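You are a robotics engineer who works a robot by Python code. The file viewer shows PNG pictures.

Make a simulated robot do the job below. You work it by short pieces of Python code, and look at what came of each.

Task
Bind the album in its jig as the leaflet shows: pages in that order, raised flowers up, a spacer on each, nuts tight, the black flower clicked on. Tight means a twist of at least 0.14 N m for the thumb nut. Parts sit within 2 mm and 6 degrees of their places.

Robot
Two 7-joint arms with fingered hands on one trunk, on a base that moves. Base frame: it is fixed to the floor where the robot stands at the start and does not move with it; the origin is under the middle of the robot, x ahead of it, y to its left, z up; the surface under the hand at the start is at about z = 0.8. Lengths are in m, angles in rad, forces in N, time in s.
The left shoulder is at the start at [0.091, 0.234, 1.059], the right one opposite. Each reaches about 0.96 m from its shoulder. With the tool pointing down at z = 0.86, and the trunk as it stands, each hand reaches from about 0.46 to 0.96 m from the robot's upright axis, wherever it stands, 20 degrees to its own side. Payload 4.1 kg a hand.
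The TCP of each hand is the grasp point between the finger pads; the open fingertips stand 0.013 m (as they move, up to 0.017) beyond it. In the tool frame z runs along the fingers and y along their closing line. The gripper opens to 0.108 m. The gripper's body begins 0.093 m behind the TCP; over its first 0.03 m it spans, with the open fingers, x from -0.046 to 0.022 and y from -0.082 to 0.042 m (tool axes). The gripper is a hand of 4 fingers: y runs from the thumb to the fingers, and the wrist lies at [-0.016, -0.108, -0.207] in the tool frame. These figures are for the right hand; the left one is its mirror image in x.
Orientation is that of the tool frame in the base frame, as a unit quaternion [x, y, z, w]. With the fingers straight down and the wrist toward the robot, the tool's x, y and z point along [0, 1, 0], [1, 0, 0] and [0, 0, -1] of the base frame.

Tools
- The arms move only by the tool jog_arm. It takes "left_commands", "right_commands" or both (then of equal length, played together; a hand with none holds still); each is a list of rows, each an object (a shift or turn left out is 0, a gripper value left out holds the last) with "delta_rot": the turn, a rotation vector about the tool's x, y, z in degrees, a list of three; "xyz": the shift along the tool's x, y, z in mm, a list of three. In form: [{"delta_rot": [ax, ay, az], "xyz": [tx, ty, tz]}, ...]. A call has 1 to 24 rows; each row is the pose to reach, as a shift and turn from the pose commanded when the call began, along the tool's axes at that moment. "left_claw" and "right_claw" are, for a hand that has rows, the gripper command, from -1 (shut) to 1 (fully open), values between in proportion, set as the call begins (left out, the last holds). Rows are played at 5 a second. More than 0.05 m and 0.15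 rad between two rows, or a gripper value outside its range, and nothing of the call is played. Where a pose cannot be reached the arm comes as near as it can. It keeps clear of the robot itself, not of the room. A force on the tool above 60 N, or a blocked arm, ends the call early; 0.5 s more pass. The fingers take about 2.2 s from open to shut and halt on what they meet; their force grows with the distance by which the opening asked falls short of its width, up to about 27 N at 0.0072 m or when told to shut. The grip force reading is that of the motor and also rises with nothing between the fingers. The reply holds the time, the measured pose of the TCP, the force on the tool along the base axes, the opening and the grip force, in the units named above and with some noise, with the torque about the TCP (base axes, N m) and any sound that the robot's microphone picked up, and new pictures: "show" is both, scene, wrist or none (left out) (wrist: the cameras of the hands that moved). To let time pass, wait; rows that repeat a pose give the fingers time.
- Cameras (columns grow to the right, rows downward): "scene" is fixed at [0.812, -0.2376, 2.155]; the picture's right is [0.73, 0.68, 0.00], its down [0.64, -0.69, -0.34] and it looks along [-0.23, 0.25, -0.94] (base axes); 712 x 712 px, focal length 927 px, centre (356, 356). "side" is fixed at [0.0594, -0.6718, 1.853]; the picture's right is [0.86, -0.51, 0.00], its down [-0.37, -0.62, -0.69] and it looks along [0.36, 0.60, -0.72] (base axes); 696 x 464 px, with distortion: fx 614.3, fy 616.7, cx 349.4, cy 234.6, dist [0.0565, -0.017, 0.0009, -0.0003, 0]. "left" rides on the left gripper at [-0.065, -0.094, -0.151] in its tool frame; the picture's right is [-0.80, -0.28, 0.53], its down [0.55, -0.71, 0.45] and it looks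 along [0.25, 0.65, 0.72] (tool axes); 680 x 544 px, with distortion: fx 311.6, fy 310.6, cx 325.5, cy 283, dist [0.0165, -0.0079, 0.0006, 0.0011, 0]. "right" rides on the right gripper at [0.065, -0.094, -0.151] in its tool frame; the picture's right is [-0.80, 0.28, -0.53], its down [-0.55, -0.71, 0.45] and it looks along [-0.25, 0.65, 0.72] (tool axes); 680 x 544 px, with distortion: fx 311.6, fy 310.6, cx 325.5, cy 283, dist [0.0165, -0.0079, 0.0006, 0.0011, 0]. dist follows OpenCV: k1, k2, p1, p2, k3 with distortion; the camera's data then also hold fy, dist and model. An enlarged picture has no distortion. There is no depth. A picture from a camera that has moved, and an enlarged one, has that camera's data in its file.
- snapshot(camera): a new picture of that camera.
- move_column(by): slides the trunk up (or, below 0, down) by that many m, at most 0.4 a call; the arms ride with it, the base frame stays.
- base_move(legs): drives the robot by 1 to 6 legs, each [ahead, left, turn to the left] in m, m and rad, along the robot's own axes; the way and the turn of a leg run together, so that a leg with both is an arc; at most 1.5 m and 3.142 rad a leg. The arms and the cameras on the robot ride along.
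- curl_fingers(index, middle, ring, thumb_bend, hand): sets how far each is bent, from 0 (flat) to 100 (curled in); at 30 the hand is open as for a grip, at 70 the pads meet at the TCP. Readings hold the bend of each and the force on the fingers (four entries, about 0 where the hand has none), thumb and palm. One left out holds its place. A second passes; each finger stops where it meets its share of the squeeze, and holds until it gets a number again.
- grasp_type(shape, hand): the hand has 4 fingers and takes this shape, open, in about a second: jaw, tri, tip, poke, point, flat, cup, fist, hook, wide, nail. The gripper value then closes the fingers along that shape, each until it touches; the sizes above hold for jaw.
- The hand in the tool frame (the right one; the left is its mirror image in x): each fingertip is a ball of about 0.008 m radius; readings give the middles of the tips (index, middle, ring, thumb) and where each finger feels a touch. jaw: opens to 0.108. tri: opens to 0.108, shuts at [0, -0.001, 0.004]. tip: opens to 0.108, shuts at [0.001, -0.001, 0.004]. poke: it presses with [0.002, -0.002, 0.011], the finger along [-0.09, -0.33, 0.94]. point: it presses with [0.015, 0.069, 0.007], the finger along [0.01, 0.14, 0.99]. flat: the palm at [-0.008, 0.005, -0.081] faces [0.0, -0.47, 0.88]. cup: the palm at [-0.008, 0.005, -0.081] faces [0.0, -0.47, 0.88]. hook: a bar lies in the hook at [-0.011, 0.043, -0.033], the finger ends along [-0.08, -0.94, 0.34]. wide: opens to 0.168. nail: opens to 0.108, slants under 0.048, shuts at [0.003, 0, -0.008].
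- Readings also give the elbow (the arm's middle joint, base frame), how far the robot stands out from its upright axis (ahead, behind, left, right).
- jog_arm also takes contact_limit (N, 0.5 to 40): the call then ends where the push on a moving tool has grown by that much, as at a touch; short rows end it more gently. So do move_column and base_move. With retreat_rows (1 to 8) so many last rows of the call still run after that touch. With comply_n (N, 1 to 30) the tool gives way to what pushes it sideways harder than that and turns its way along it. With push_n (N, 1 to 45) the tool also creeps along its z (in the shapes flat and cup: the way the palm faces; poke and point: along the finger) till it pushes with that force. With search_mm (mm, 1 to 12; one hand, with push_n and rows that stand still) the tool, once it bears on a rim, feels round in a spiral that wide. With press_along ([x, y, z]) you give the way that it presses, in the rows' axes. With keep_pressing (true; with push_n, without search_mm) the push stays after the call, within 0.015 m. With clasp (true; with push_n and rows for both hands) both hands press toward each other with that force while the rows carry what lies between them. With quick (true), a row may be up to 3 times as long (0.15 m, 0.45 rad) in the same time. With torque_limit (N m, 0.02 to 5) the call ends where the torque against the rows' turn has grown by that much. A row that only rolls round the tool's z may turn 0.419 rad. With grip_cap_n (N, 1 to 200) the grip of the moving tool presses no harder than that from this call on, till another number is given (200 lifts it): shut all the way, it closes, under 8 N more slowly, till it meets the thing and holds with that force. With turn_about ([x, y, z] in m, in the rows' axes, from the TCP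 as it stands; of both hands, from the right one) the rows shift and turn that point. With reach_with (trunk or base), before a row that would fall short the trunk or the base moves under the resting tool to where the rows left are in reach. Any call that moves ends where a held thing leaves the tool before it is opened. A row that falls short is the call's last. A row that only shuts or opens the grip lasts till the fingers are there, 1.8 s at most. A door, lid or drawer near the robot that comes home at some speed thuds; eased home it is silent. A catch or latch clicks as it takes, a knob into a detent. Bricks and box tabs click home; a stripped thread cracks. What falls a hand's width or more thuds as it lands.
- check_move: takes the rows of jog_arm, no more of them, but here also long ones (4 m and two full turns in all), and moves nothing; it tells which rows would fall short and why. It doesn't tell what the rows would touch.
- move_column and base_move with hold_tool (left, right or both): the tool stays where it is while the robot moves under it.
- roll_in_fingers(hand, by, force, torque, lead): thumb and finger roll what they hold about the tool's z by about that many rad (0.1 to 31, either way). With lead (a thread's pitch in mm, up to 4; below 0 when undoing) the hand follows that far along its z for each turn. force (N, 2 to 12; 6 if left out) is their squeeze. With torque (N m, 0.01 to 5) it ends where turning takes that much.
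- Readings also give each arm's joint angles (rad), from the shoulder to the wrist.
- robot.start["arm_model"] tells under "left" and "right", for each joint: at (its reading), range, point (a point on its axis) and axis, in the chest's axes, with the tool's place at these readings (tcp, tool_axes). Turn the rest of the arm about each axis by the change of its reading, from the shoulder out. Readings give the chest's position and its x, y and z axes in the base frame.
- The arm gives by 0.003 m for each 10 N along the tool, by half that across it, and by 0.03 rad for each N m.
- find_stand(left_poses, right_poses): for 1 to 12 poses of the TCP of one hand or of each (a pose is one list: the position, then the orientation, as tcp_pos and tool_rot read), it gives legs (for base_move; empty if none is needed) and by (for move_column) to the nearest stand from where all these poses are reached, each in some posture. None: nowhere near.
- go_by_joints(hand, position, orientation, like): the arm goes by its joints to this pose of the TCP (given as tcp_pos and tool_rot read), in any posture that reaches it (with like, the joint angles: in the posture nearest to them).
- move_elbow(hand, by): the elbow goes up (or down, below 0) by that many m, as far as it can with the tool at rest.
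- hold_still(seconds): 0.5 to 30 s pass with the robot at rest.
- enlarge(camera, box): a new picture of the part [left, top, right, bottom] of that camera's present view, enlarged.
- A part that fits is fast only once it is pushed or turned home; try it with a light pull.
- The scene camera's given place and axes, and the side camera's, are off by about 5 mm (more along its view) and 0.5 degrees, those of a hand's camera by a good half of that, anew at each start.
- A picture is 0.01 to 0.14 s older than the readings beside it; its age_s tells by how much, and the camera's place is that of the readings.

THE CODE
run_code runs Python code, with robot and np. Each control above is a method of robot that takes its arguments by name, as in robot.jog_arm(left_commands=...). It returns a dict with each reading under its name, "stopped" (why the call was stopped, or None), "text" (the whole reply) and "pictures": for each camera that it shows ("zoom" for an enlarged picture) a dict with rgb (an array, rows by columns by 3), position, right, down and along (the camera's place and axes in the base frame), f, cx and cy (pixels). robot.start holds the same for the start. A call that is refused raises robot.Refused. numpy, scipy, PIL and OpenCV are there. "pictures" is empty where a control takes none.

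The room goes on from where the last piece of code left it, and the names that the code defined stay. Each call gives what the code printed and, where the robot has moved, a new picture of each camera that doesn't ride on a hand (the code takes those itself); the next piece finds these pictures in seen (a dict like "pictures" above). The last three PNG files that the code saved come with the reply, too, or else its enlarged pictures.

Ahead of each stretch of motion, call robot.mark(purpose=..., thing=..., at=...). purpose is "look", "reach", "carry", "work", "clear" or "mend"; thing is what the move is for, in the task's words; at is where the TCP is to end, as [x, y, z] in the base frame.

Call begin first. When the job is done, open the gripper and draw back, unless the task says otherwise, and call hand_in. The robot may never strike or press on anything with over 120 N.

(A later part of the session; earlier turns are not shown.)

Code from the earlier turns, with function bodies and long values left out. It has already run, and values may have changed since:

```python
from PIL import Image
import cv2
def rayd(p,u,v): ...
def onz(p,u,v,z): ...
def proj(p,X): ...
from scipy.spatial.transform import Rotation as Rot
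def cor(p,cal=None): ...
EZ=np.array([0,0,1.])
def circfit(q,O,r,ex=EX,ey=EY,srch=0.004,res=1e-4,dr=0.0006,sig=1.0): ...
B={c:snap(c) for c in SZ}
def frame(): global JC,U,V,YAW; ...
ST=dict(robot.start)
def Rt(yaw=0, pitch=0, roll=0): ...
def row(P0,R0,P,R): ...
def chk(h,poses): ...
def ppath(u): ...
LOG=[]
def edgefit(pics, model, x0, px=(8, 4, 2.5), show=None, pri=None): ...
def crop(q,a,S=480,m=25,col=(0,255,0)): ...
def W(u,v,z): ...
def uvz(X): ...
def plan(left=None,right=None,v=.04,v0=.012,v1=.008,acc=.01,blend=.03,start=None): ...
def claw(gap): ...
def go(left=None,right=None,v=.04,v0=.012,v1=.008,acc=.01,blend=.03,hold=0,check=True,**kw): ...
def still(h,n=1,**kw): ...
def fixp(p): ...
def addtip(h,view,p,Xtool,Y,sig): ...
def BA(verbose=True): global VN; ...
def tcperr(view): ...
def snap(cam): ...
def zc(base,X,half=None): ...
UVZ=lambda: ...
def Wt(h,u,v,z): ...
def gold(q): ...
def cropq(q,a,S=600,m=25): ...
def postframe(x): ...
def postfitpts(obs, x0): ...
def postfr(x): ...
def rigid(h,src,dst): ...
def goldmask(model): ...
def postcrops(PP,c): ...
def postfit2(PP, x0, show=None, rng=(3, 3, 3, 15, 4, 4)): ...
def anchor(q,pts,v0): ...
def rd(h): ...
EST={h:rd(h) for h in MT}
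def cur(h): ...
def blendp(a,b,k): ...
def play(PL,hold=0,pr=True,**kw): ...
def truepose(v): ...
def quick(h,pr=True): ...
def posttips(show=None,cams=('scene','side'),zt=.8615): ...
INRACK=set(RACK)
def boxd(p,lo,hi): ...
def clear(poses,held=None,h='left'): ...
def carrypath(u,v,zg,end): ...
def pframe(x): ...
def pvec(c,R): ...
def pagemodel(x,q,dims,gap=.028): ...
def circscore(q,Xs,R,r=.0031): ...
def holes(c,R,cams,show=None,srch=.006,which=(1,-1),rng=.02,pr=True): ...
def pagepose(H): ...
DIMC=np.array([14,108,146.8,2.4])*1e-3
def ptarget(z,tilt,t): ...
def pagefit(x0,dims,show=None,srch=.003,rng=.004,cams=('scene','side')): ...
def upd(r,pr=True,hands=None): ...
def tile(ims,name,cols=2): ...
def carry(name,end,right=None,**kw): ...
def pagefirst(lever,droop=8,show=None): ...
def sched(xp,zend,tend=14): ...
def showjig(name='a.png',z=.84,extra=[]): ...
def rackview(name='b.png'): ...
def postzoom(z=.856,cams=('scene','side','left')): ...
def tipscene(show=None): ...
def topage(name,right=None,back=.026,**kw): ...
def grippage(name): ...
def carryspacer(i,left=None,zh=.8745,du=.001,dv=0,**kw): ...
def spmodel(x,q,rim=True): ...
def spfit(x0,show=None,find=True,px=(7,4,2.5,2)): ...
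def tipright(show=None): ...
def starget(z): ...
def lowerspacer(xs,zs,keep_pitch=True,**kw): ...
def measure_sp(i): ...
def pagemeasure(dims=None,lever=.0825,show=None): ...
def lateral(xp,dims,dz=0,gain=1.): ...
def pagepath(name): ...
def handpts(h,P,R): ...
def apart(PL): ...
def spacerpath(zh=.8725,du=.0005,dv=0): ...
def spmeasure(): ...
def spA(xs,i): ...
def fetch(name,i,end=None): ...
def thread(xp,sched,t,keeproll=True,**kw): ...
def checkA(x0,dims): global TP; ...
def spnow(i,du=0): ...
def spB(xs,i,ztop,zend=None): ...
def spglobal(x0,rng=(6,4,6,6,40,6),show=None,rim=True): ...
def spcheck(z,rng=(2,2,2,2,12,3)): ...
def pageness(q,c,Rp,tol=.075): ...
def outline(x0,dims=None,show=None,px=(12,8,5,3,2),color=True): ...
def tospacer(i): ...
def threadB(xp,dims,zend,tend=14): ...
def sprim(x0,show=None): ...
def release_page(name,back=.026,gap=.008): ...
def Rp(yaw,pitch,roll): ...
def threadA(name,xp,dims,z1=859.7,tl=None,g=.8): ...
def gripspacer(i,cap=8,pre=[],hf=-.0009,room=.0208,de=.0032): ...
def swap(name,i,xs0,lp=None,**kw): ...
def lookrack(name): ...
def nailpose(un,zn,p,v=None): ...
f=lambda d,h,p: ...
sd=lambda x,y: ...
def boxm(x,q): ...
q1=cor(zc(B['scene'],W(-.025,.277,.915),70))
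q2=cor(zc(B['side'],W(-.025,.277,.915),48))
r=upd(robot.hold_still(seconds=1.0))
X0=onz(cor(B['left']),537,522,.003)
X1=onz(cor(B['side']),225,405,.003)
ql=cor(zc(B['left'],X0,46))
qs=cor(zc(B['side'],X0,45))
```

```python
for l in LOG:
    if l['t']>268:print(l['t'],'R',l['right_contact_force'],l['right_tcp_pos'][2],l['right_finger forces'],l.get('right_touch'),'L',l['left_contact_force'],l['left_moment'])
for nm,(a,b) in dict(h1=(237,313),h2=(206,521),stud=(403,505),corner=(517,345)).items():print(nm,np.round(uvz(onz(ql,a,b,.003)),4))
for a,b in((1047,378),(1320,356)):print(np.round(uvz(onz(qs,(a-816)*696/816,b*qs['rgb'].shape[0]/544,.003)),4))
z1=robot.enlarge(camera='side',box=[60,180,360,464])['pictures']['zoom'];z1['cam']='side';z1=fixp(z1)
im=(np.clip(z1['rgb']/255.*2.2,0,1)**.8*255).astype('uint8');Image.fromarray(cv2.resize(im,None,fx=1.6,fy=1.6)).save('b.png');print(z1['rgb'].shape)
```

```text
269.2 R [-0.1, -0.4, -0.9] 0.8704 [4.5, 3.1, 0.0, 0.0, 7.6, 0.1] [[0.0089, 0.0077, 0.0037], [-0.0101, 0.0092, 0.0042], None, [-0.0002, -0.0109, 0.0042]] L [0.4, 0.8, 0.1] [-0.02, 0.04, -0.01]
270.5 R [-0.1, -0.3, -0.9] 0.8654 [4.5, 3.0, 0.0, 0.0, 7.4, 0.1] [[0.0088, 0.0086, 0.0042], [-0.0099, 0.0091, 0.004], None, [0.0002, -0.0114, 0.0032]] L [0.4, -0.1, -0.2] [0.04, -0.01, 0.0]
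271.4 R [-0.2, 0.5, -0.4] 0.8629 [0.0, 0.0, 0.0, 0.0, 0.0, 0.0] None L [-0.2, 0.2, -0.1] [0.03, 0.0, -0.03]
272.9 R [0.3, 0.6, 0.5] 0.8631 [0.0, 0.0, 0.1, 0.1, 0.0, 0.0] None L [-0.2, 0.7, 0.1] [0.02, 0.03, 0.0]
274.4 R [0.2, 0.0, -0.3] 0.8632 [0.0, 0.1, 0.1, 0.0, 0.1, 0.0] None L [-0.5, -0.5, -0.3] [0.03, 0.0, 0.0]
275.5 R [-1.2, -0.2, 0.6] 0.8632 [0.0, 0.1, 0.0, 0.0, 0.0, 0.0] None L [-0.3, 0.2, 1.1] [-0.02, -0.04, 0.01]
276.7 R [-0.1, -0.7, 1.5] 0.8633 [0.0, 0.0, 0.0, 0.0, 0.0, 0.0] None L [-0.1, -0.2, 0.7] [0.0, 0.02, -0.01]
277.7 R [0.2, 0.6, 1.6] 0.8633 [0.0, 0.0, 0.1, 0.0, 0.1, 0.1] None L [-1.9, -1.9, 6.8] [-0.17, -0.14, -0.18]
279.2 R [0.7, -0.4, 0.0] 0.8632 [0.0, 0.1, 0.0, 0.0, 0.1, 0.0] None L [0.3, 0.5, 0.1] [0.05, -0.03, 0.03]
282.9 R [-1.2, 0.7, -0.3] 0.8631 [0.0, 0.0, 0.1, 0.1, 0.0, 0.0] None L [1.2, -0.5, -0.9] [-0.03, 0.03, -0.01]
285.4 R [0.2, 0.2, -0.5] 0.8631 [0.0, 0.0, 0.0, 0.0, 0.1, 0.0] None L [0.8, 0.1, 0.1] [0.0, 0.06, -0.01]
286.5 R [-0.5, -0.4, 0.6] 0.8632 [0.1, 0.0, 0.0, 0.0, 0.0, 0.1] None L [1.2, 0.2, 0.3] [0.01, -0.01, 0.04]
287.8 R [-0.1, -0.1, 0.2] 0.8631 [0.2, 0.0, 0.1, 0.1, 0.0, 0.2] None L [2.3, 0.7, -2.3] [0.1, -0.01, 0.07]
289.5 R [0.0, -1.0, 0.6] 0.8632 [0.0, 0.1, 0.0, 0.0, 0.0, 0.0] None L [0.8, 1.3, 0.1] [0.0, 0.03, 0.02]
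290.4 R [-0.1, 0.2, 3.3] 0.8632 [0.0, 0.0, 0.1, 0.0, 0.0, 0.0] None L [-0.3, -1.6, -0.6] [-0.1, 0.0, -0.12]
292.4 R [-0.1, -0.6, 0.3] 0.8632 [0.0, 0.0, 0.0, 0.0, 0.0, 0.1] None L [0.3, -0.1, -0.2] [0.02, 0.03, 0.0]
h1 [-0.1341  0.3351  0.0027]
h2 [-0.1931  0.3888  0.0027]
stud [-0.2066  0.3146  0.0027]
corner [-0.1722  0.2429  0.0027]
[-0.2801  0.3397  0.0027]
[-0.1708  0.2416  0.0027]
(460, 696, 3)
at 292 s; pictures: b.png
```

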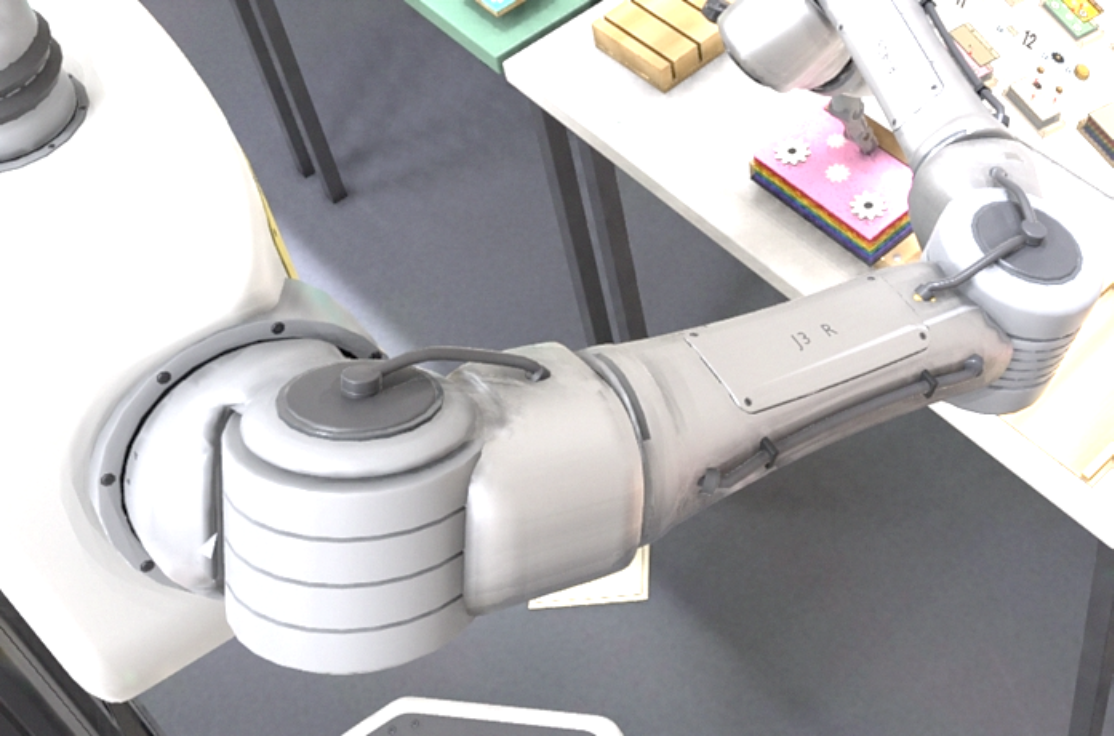

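```python
print('table corner',uvz(onz(cor(B['scene']),422,139,.8)))
z1c=cor(z1)
for nm,pts in dict(legA=[(552,125),(598,340)],legB=[(600,170),(632,335)]).items():
    for a,b in pts:
        d=UVZ()@rayd(z1c,a/1.6,b/1.6);o=uvz(z1c['position']);print(nm,[np.round(o+d*(uu-o[0])/d[0],3) for uu in(-.09,-.07)])
CY=np.degrees(np.arctan2(.0590,.0537));print(CY)
EST['left']=rd('left');EST['right']=blendp(EST['right'],rd('right'),.5)
P,R=cur('right')
RT=[(P+[0,0,.045],R),(W(-.04,-.17,.935),Rt(-5)),(W(-.20,-.37,.92),Rt(-20)),(W(-.25,-.42,.84),Rt(-25))]
LP=[(W(-.12,.33,.955),Rt(12)),(W(-.22,.37,.90),Rt(25)),(W(-.245,.335,.72),Rt(40)),(W(-.215,.305,.52),Rt(CY))]
PL=plan(left=LP,right=RT,v=.04,v0=.012,v1=.012,blend=.06);n=len(PL['left']);idx=np.unique(np.linspace(0,n-1,min(n,24)).round().astype(int))
c=robot.check_move(**{h+'_commands':[row(*cur(h),*PL[h][i]) for i in idx] for h in PL});print(n,c['text'],apart(PL),clear(PL['left']),clear(PL['right'],h='right'))
q=lambda R:Rot.from_matrix(R).as_quat().tolist()
print(robot.find_stand(left_poses=[W(-.2066,.3146,z_).tolist()+q(Rt(CY)) for z_ in(.004,.12)])['text'])
```

```text
table corner [-0.115   0.3707  0.7997]
legA [array([-0.09 ,  0.352,  0.712]), array([-0.07 ,  0.388,  0.672])]
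legA [array([-0.09 ,  0.36 ,  0.352]), array([-0.07 ,  0.396,  0.3  ])]
legB [array([-0.09 ,  0.28 ,  0.699]), array([-0.07 ,  0.313,  0.659])]
legB [array([-0.09 ,  0.284,  0.43 ]), array([-0.07 ,  0.317,  0.38 ])]
47.69249392729417
18 every row is in reach
left fingertips at the last pose, as now bent (base frame): [[0.231, 0.41, 0.515], [0.211, 0.414, 0.517], [0.193, 0.416, 0.589], [0.222, 0.407, 0.517]]
right fingertips at the last pose, as now bent (base frame): [[0.408, -0.291, 0.838], [0.406, -0.31, 0.837], [0.376, -0.323, 0.902], [0.368, -0.296, 0.839]] (np.float64(0.126), 0, 18) {'beige': (0.017, 0)} {}
legs: []
by: -0.5
at 292 s; pictures: scene, side
```

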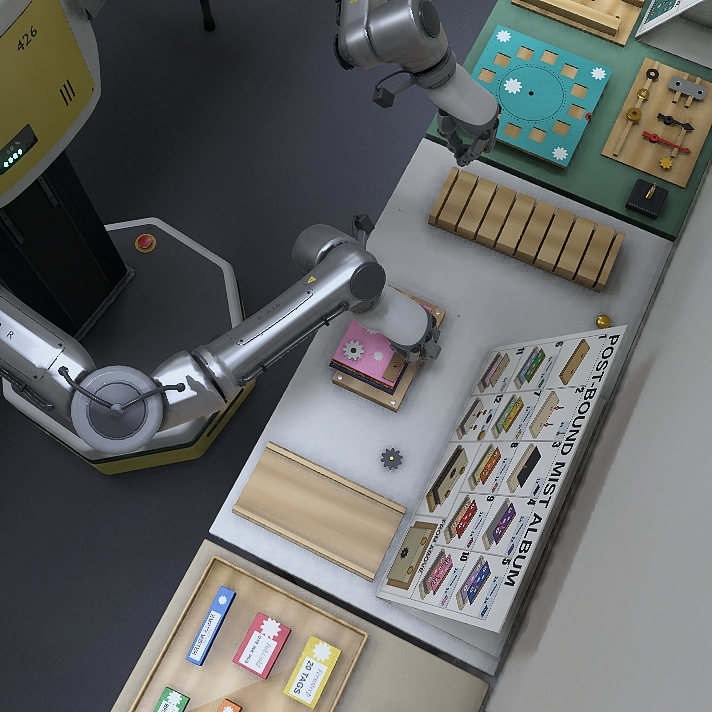

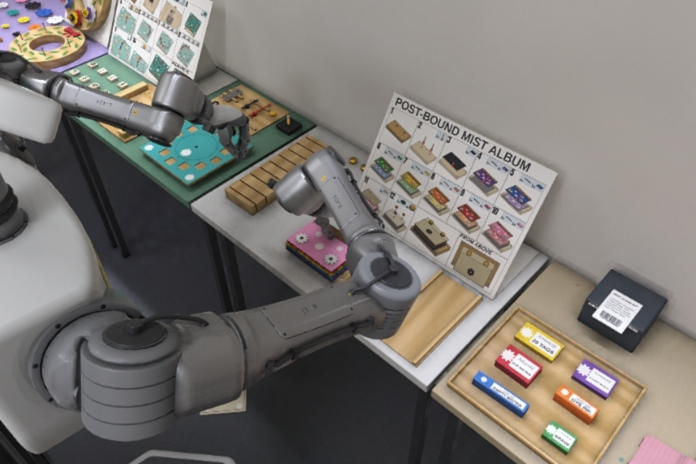

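```python
INRACK.clear()
LP[-1]=(W(-.215,.305,.58),Rt(CY))
robot.mark(purpose='mend',thing='beige front cover (fallen to the floor)',at=W(-.2066,.3146,.01).tolist())
r=go(left=LP,right=RT,v=.04,v0=.012,v1=.012,blend=.06,left_claw=claw(.02))
print(uvz(np.array(ST['left_elbow'])),uvz(np.array(ST['right_elbow'])),ST['stands out'],ST['chest position'])
B['left']=snap('left');B['right']=snap('right')
tile([B['left']['rgb'],B['right']['rgb']],'b.png',2)
showjig(z=.853)
```

```text
t 298.6 stopped: None {}
  left [-213.6  306.3  580. ] ypr [47.7  0.1  0.1] F [-0.8  0.7 -0.4] gap 0.0197 grip 0.0 [0.0, 0.1, 0.0, 0.0, 0.0] q [-0.33  0.22 -0.27  1.63 -0.54 -1.08  1.43]
  right [-249.1 -420.5  842.7] ypr [-25.    0.2  -0.1] F [-0.5 -0.1  0.6] gap 0.0245 grip 0.1 [0.0, 0.1, 0.0, 0.1, 0.0] q [ 0.66  1.42 -1.16  2.34 -2.69  1.23 -1.48]
[-0.6198  0.2851  0.8778] [-0.4985 -0.6466  1.2075] [0.487, 0.289, 0.445, 0.671] [-0.0825, -0.0252, 1.2431]
at 299 s; pictures: scene, side, b.png, a.png
```

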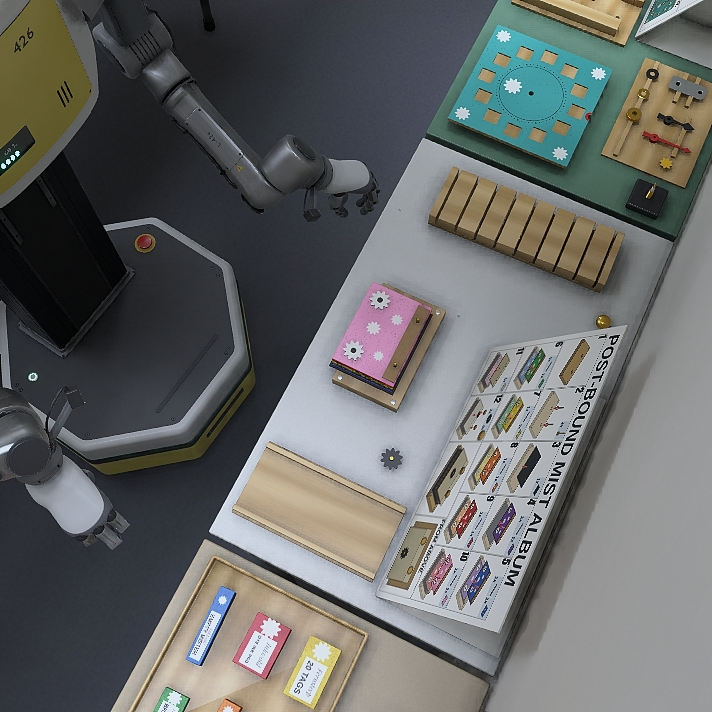

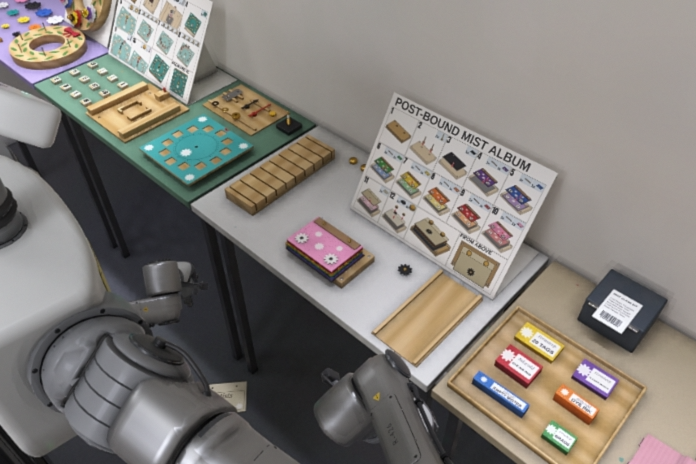

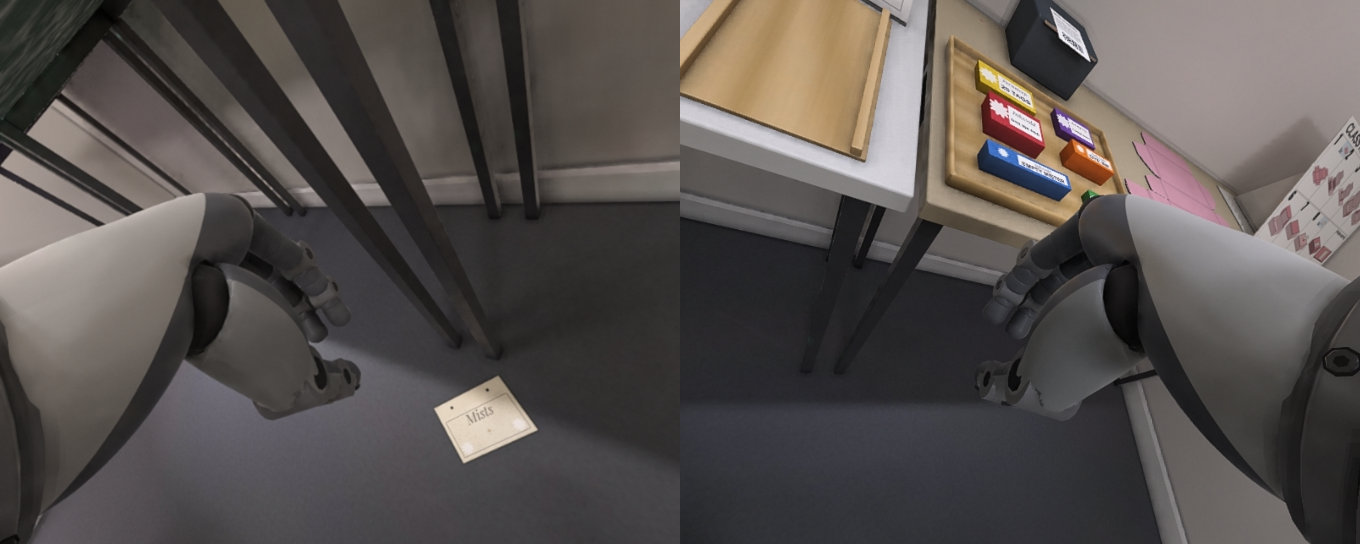

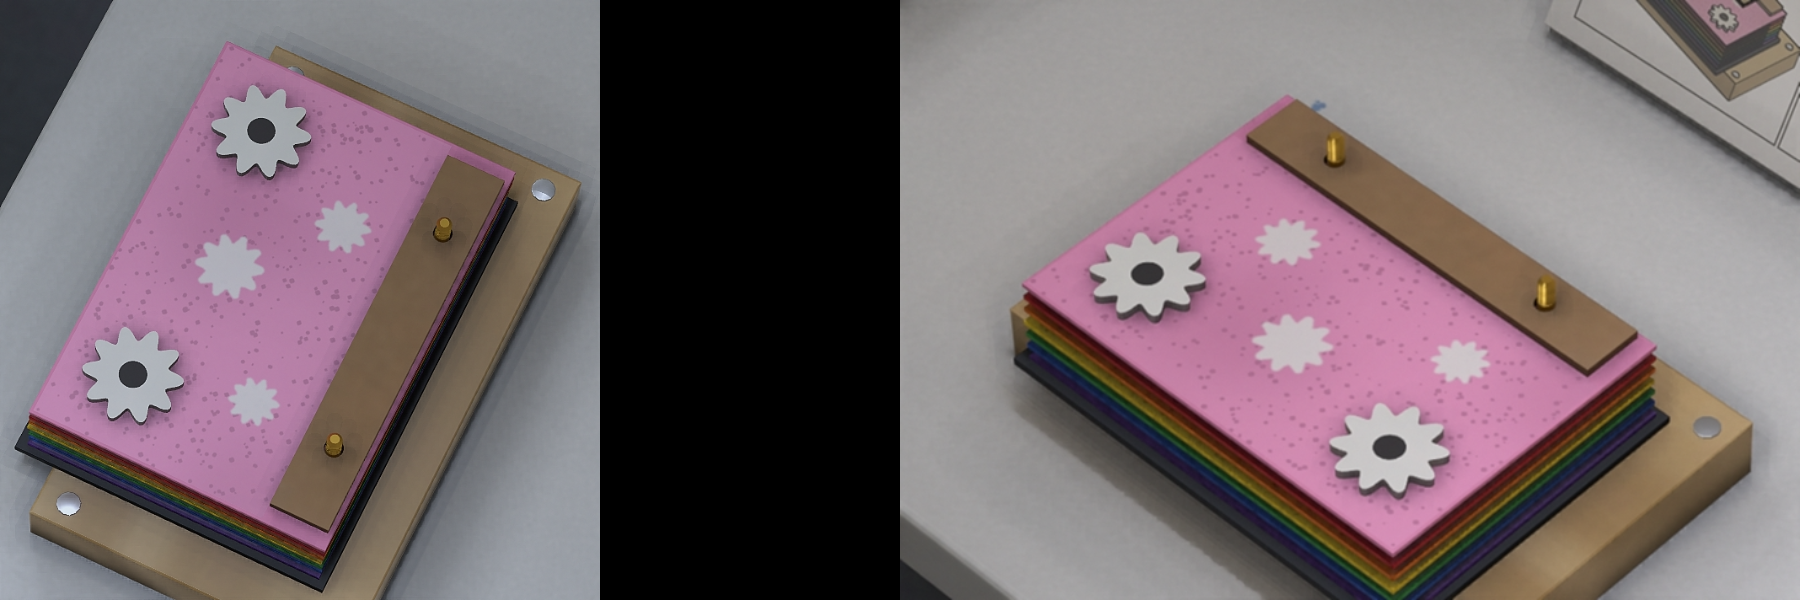

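```python
FL=[cor(zc(B['left'],W(-.19,.33,.003),60))]
r=upd(robot.move_column(by=-.4));EST['left']=rd('left');EST['right']=rd('right')
print(uvz(np.array(ST['left_elbow'])),ST['chest position'])
B['left']=snap('left');B['side']=snap('side')
print(chk('left',[(W(-.2066,.3146,z_),Rt(CY)) for z_ in(.1,.05,.02,.0)])['text'])
tile([B['left']['rgb'],zc(B['left'],W(-.2066,.3146,.005),46)['rgb']],'b.png',2)
```

```text
t 304.0 stopped: None {}
  left [-213.5  307.5  180.3] ypr [47.7  0.1  0.1] F [ 1.1 -0.1 -0.3] gap 0.0197 grip 0.1 [0.0, 0.1, 0.0, 0.0, 0.0] q [-0.33  0.22 -0.27  1.63 -0.54 -1.08  1.43]
  right [-247.7 -419.7  442.5] ypr [-25.    0.2  -0.1] F [-0.6  0.1 -1.2] gap 0.0245 grip 0.0 [0.0, 0.0, 0.0, 0.0, 0.1] q [ 0.65  1.42 -1.15  2.34 -2.69  1.23 -1.49]
[-0.6174  0.2843  0.4782] [-0.0847, -0.0255, 0.8447]
every row is in reach
left fingertips at the last pose, as now bent (base frame): [[0.241, 0.43, -0.005], [0.225, 0.438, -0.005], [0.197, 0.422, 0.059], [0.216, 0.401, -0.004]]
at 304 s; pictures: scene, side, b.png
```

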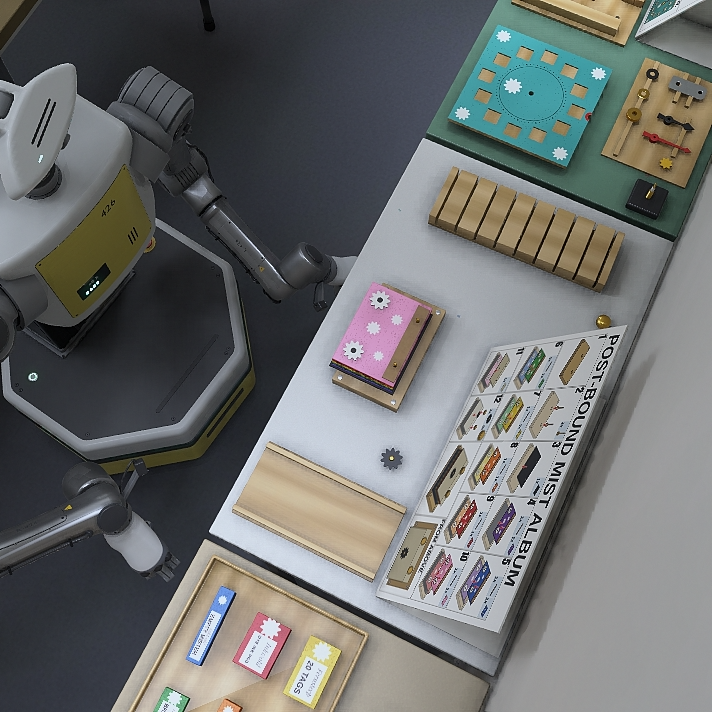

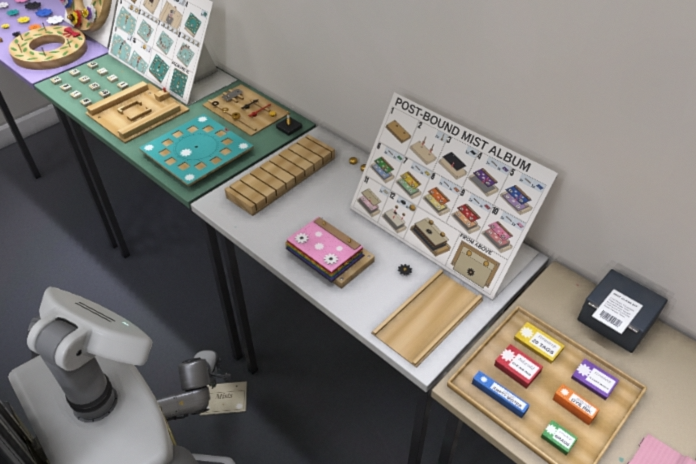

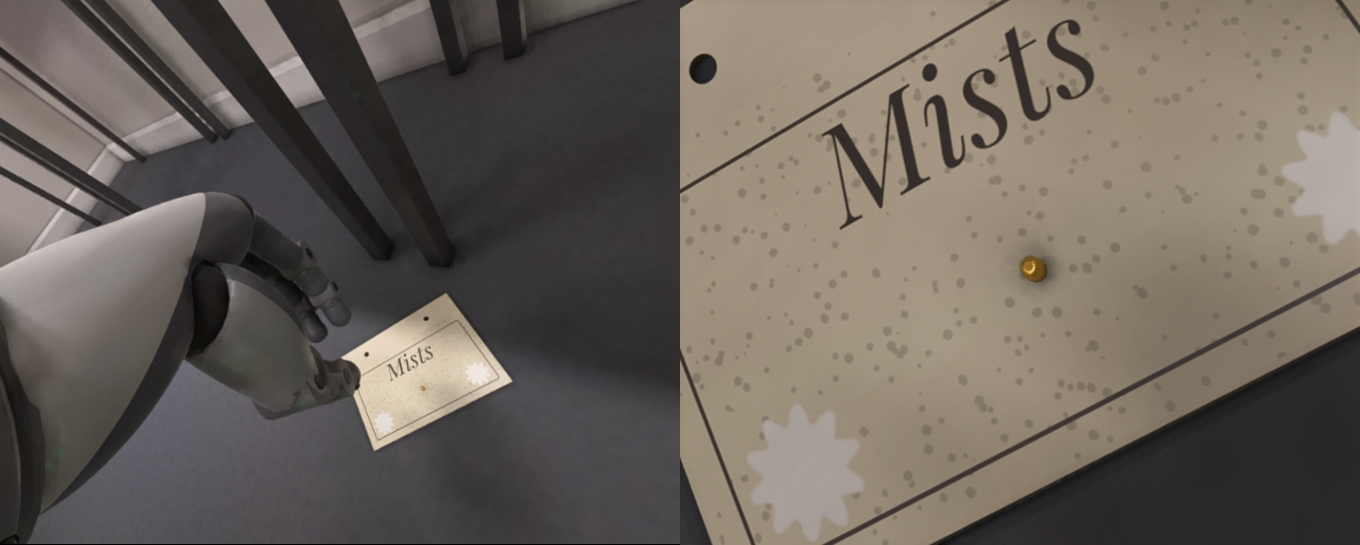

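```python
def coverfit(x0,pics,px=(12,7,4,2),show=None,pri=None,mask=None):
    def m(x,q):
        P,T=pagemodel(x,q,DIMC,gap=0)
        return P,T
    return edgefit(pics,m,x0,px=px,show=show,pri=pri)
q=cor(zc(B['left'],W(-.19,.33,.003),95));vis=[]
x,e=coverfit(np.array([-163.6,362,2.1,CY,0,0]),[q],show=vis,pri=[30,30,3,10,.1,.1]);print(x,e)
c,Rc=pframe(x);qs_=cor(zc(B['left'],W(-.2066,.3146,.005),46))
Y,r_,e_,v_=circfit(qs_,c-.0645*Rc[:,0]+.0005*EZ,.002,srch=.004,res=5e-5,dr=.0005);print(Rc.T@(Y-c)*1e3,r_*2e3);vis.append(cv2.resize(v_,(480,480)))
tile(vis,'a.png',2)
XC=x;STUD=c-.0645*Rc[:,0]
r=upd(robot.grasp_type(shape='nail',hand='left'));print(ST['left_fingertips'])
r=go(left=[(STUD+[0,0,.035],Rt(x[3]))],v=.03,v0=.012,v1=.008,left_claw=claw(.014));print(ST['left_fingertips'],ST['left_bend'])
B['left']=snap('left')
tile([B['left']['rgb'],zc(B['left'],STUD+[0,0,.018],50)['rgb'],cv2.resize(zc(B['side'],STUD+[0,0,.02],39)['rgb'],(816,544))],'b.png',2)
```

```text
[-161.3862  360.9168    2.2877   47.9634    0.7074    0.0033] 0.09612072702351421
[-64.6116   0.0147   0.4987] 4.054340800594922
t 304.9 stopped: None {}
  left [-213.6  307.5  180.1] ypr [47.7  0.1  0.1] F [-0.6 -0.6 -0.2] gap 0.1007 grip 0.0 [0.0, 0.0, 0.0, 0.0, 0.0] q [-0.33  0.22 -0.27  1.63 -0.54 -1.08  1.43]
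  right [-247.8 -419.6  442.3] ypr [-25.    0.2  -0.1] F [-0.  -0.1  0.2] gap 0.0245 grip 0.1 [0.1, 0.0, 0.0, 0.1, 0.0] q [ 0.65  1.42 -1.15  2.34 -2.69  1.23 -1.49]
[[-0.0013, 0.0599, 0.0036], [0.0096, -0.0039, -0.047], [0.0266, -0.0082, -0.0601], [0.0076, -0.059, 0.0019]]
t 307.0 stopped: None {}
  left [-205.1  310.    36.7] ypr [47.7 -0.1 -0.1] F [ 0.9 -0.4 -0.2] gap 0.0188 grip 1.8 [0.0, 0.0, 0.0, 0.0, 0.0] q [-0.13  0.21 -0.33  0.94 -0.75 -0.72  1.87]
[[-0.0027, 0.0145, -0.007], [0.0101, -0.004, -0.0513], [0.0266, -0.0082, -0.0601], [0.0007, -0.0183, -0.009]] [71.0, 93.0, 95.0, 31.0]
at 307 s; pictures: scene, side, a.png, b.png
```

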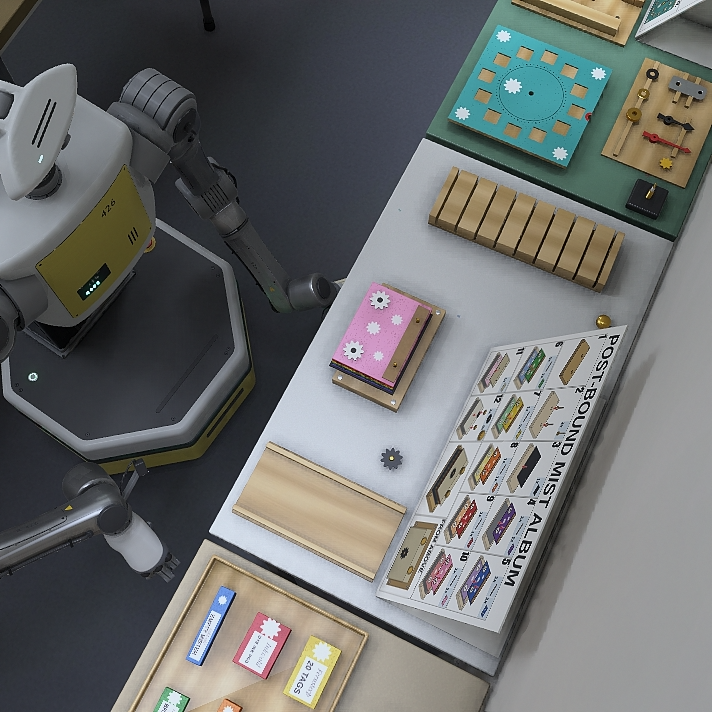

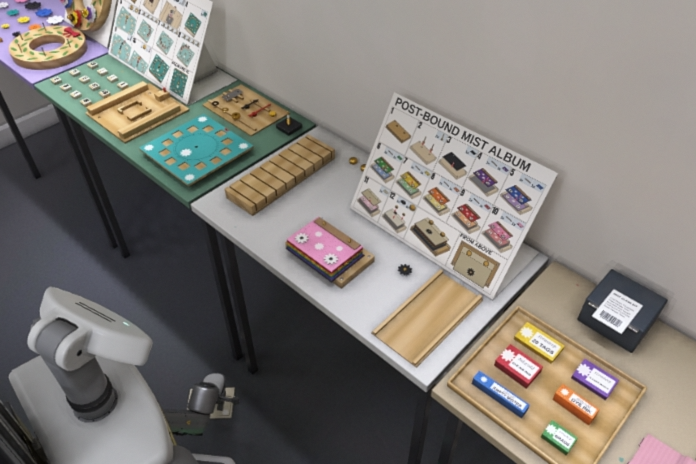

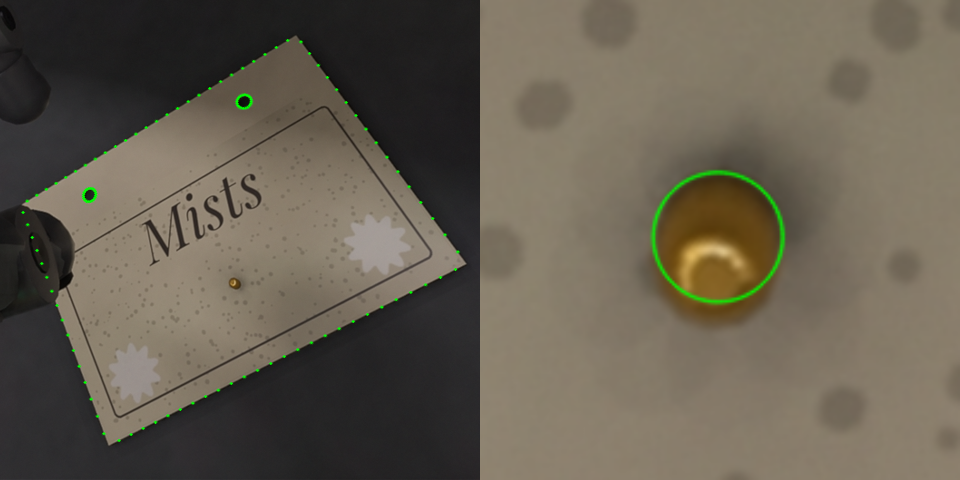

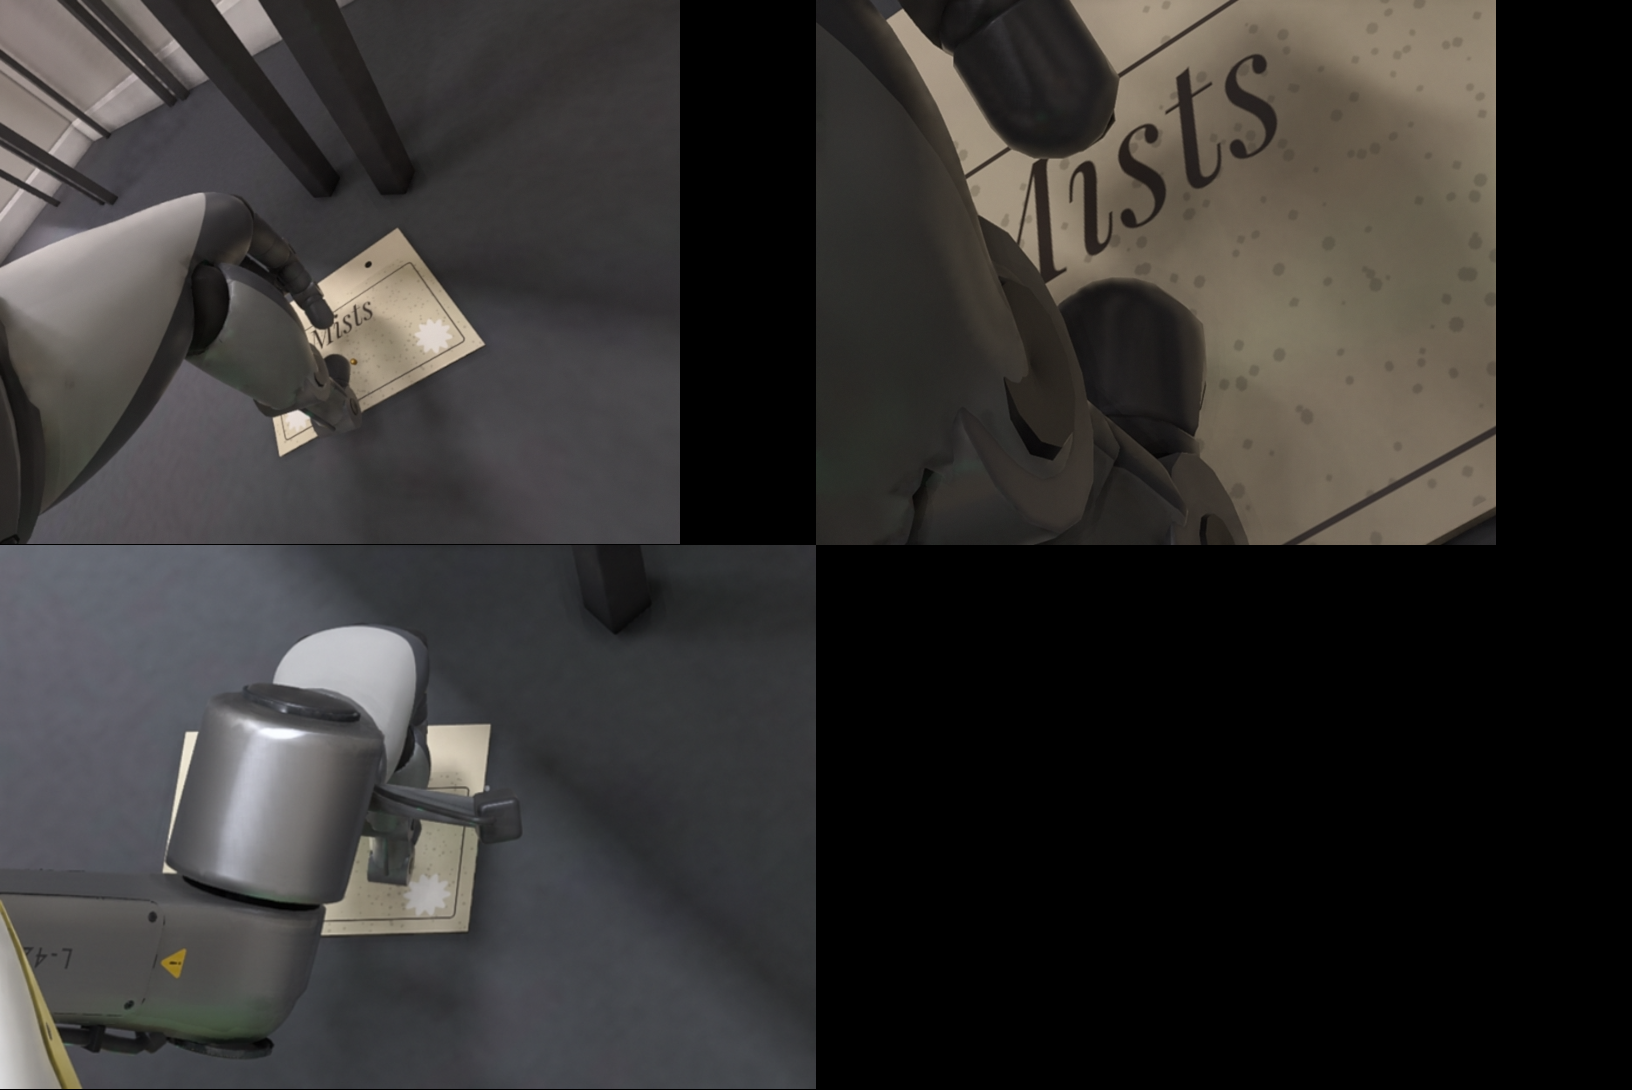

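```python
B['left']=snap('left')
q=cor(zc(B['left'],c-.03*Rc[:,0]-.01*Rc[:,1],135))
def visL(P,q):
    # points not hidden by the hand: use only the camera's side of the plate
    Pt,Rr=rd('left');L=(P-Pt)@Rr;return (L[:,0]<-.012)|(L[:,1]>.07)&(L[:,0]<.0)
def coverL(x0,q,px=(8,5,3,2),show=None,pri=None):
    k=visL(pagemodel(x0,q,DIMC,gap=0)[0],q)
    return edgefit([q],lambda x,q:tuple(a[k] for a in pagemodel(x,q,DIMC,gap=0)),x0,px=px,show=show,pri=pri)
vis=[];x,e=coverL(XC,q,show=vis,pri=[30,30,3,10,1,1]);print(x,e)
c,Rc=pframe(x);STUD=c-.0646*Rc[:,0]
Pt,Rr=rd('left');print('stud in tool',Rr.T@(STUD-Pt)*1e3)
tile([cv2.resize(vis[0],(700,700))],'a.png',1)
```

```text
[-165.2791  365.6764    0.7502   44.8868    0.8278    0.0973] 0.0
stud in tool [11.3085  3.5021 34.9417]
at 307 s; pictures: a.png
```

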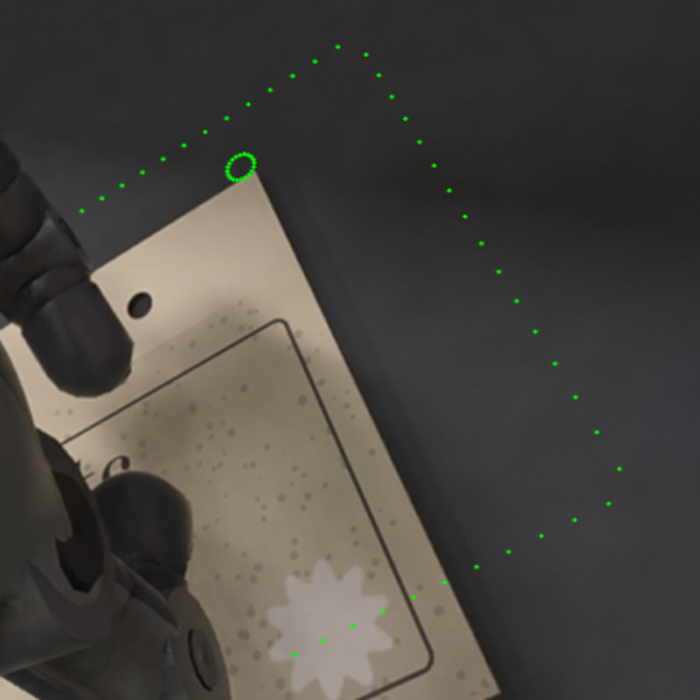

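```python
p=robot.snapshot(camera='left')['pictures']['left'];print({k:v for k,v in p.items() if k!='rgb'})
Pt,Rr=rd('left');print(Rr.T@(np.array(p['position'])-Pt),uvz(np.array(p['position'])),uvz(Pt))
print({k:v for k,v in B['left'].items() if k!='rgb'})
print({k:v for k,v in q.items() if k!='rgb'})
tile([p['rgb'],cv2.resize(zc(B['side'],STUD+[0,0,.02],39)['rgb'],(816,544))],'b.png',2)
```

```text
{'position': array([0.2445, 0.3055, 0.1896]), 'right': array([ 0.5928, -0.6053, -0.5312]), 'down': array([-0.803 , -0.3943, -0.4469]), 'along': array([ 0.0611,  0.6916, -0.7198]), 'f': 311.6, 'cx': 325.5, 'cy': 283.0, 'fy': 310.6, 'dist': array([ 0.0165, -0.0079,  0.0006,  0.0011,  0.    ]), 'model': 'radial', 'age_s': 0.123}
[-0.0644 -0.0911 -0.1523] [-0.2188  0.1996  0.1893] [-0.2051  0.31    0.0367]
{'position': array([0.2438, 0.3027, 0.1883]), 'right': array([ 0.5931, -0.6067, -0.5293]), 'down': array([-0.8026, -0.3932, -0.4487]), 'along': array([ 0.0641,  0.6909, -0.7201]), 'f': 311.6, 'cx': 325.5, 'cy': 283.0, 'fy': 310.6, 'dist': array([ 0.0165, -0.0079,  0.0006,  0.0011,  0.    ]), 'model': 'radial', 'age_s': 0.123, 'cam': 'left', 'given': (array([0.2445, 0.3055, 0.1896]), array([[ 0.5928, -0.803 ,  0.0611],
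       [-0.6053, -0.3943,  0.6915],
       [-0.5312, -0.4469, -0.7198]]))}
{'position': array([0.2428, 0.306 , 0.1861]), 'right': array([ 0.5902, -0.6071, -0.5321]), 'down': array([-0.8049, -0.3923, -0.4452]), 'along': array([ 0.0615,  0.6911, -0.7202]), 'f': 629.6, 'cx': 292.6, 'cy': 216.4, 'age_s': 0.123, 'cam': 'left', 'given': (array([0.2445, 0.3055, 0.1896]), array([[ 0.5928, -0.803 ,  0.0611],
       [-0.6053, -0.3943,  0.6915],
       [-0.5312, -0.4469, -0.7198]]))}
at 307 s; pictures: b.png
```

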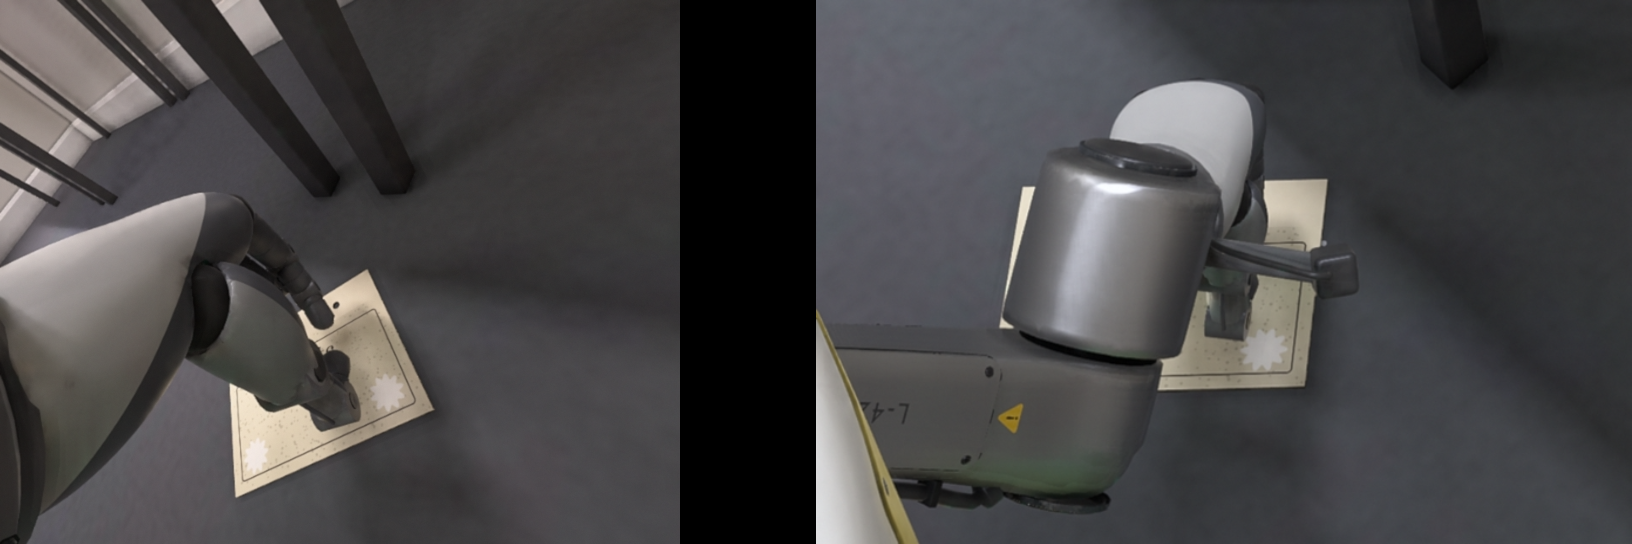

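```python
B['left']=snap('left');b=cor(B['left'])
C=[uvz(onz(b,*p_,.0024))*1e3 for p_ in((367,270),(433,409),(236,496),(336,305))];print(np.round(C,1),np.linalg.norm(C[0]-C[1]),np.linalg.norm(C[1]-C[2]))
dx=(C[0]-C[1]);dx/=np.linalg.norm(dx);yw=np.degrees(np.arctan2(dx[1],dx[0]));dy=np.array([-dx[1],dx[0],0])
c0=(C[1]+C[2])/2+94*dx;x0=np.array([c0[0],c0[1],2.1,yw,0,0]);print(x0)
c,Rc=pframe(x0);q=cor(zc(B['left'],c-.055*Rc[:,0]-.01*Rc[:,1],135))
vis=[];x,e=coverL(x0,q,show=vis,pri=[30,30,10,10,3,3]);print(x,e)
c,Rc=pframe(x);Pt,Rr=rd('left');print('stud in tool',Rr.T@(c-.0646*Rc[:,0]-Pt)*1e3)
qs=cor(zc(B['side'],c-.04*Rc[:,0],39));vis.append(crop(qs,proj(qs,pagemodel(x,qs,DIMC,gap=0)[0])))
tile([cv2.resize(v_,(700,700)) for v_ in vis],'a.png',2)
print(LOG[-1].get('heard'),ST['robot x, y, heading'],LOG[-2]['robot x, y, heading'],ST['stands out'])
```

```text
[[-138.9  332.1    2.1]
 [-214.8  256.3    2.1]
 [-317.7  360.2    2.1]
 [-171.7  346.3    2.1]] 107.22715379786176 146.22040163849
[-199.7128  374.6883    2.1      44.9552    0.        0.    ]
[-199.9373  375.1665    1.8433   44.8795    0.0314   -0.0385] 0.015029455279322715
stud in tool [ 43.3492 -12.7883  34.694 ]
None [-0.0805, -0.0251, 0.148] [-0.0805, -0.0251, 0.148] [0.487, 0.289, 0.45, 0.671]
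at 307 s; pictures: a.png
```

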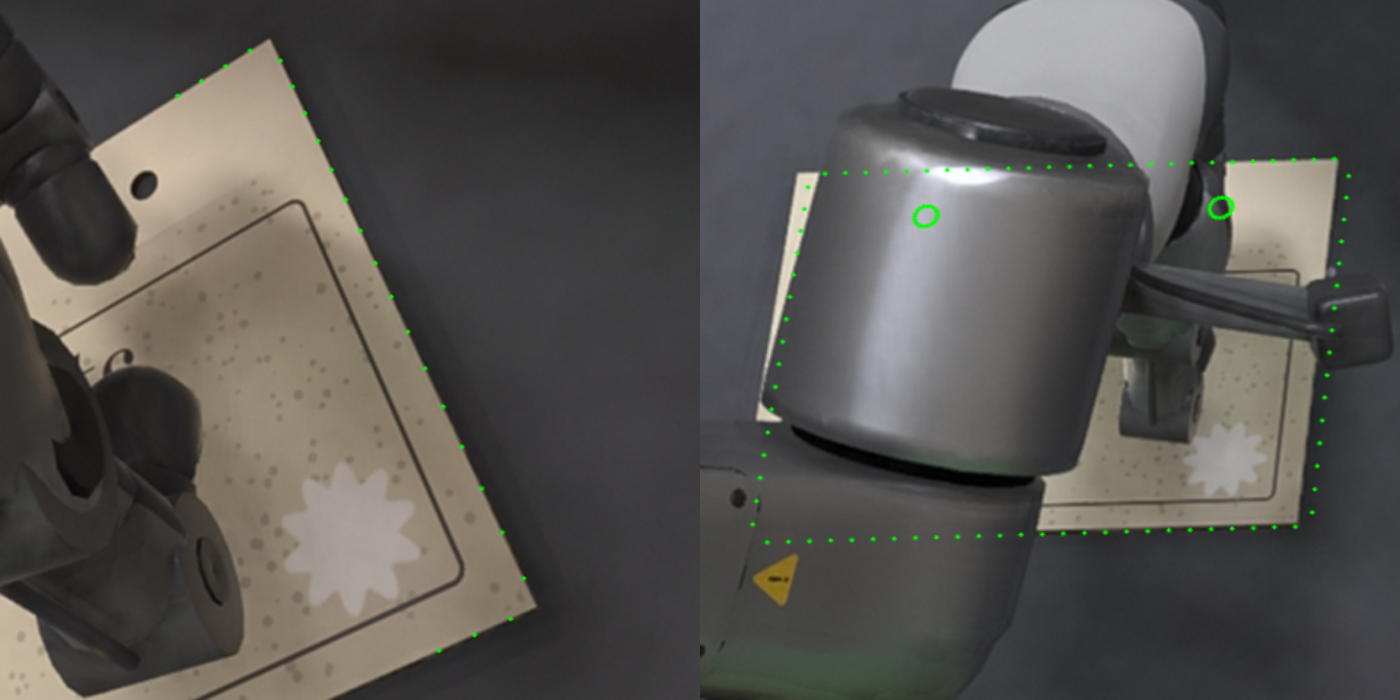

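```python
from matplotlib.path import Path as MP
```

```text
Traceback (most recent call last):
  File "code155", line 1, in <module>
    from matplotlib.path import Path as MP
ModuleNotFoundError: No module named 'matplotlib'
at 307 s; pictures: none, as the robot has not moved
```

```python
HP=np.array([(0,175),(215,183),(262,203),(342,308),(342,345),(367,380),(367,432),(318,442),(250,420),(180,402),(45,544),(0,544)],'f')
def seenL(P):
    a=proj(cor(B['left']),P);return np.array([cv2.pointPolygonTest(HP,(float(u_),float(v_)),False)<0 for u_,v_ in a])
def coverL(x0,px=(8,5,3,2),show=None,pri=(30,30,10,10,5,5),extra=[]):
    B['left']=snap('left');c,Rc=pframe(x0)
    qs=[cor(zc(B['left'],c+a*Rc[:,0]+b*Rc[:,1],h)) for a,b,h in((-.035,-.045,95),(-.09,.01,110))]
    for q in qs:
        P=pagemodel(x0,q,DIMC,gap=0)[0];a=proj(q,P);H_,W_=q['rgb'].shape[:2]
        q['k']=seenL(P)&(a[:,0]>12)&(a[:,1]>12)&(a[:,0]<W_-12)&(a[:,1]<H_-12)
    x,e=edgefit(qs+extra,lambda x,q:tuple(a[q['k']] for a in pagemodel(x,q,DIMC,gap=0)),x0,px=px,show=show,pri=pri)
    c,Rc=pframe(x);Pt,Rr=rd('left');print('  cover',np.round(x,2),round(e,2),'stud in tool',np.round(Rr.T@(c-.0646*Rc[:,0]-Pt)*1e3,2));return x
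XC=coverL(x);c,Rc=pframe(XC);STUD=c-.0646*Rc[:,0];R=Rt(XC[3])
NO=np.array([-.0022,-.0006,0])   # where the nails meet, tool frame
EST['left']=rd('left')
tgt=STUD-R@NO
robot.mark(purpose='mend',thing='stud of the fallen front cover',at=(tgt+[0,0,.003]).tolist())
r=go(left=[(tgt+[0,0,.028],R),(tgt+[0,0,.013],R)],v=.02,v0=.01,v1=.006,blend=.012,hold=1);print(ST['left_fingertips'],ST['left_bend'])
vis=[];XC=coverL(XC,show=vis)
tile([cv2.resize(v_,(544,544)) for v_ in vis]+[zc(B['left'],STUD+[0,0,.008],46)['rgb']],'b.png',3)
```

```text
cover [-199.96  375.14    1.72   44.89    0.09   -0.  ] 0.03 stud in tool [ 43.34 -12.82  34.75]
t 308.6 stopped: None {}
  left [-246.   333.9   15.9] ypr [45.   0.1 -0.1] F [-0.1  0.9  0. ] gap 0.014 grip 0.0 [0.1, 0.0, 0.1, 0.0, 0.1] q [-0.18  0.24 -0.34  0.87 -0.88 -0.59  2.01]
[[-0.0014, 0.0152, -0.0062], [0.0098, -0.0045, -0.0504], [0.0266, -0.0082, -0.0601], [-0.0006, -0.0158, -0.0088]] [71.0, 93.0, 95.0, 29.0]
  cover [-200.15  372.84    2.5    41.06    0.55   -7.74] 0.0 stud in tool [-0.43 -4.52 12.73]
at 309 s; pictures: scene, side, b.png
```

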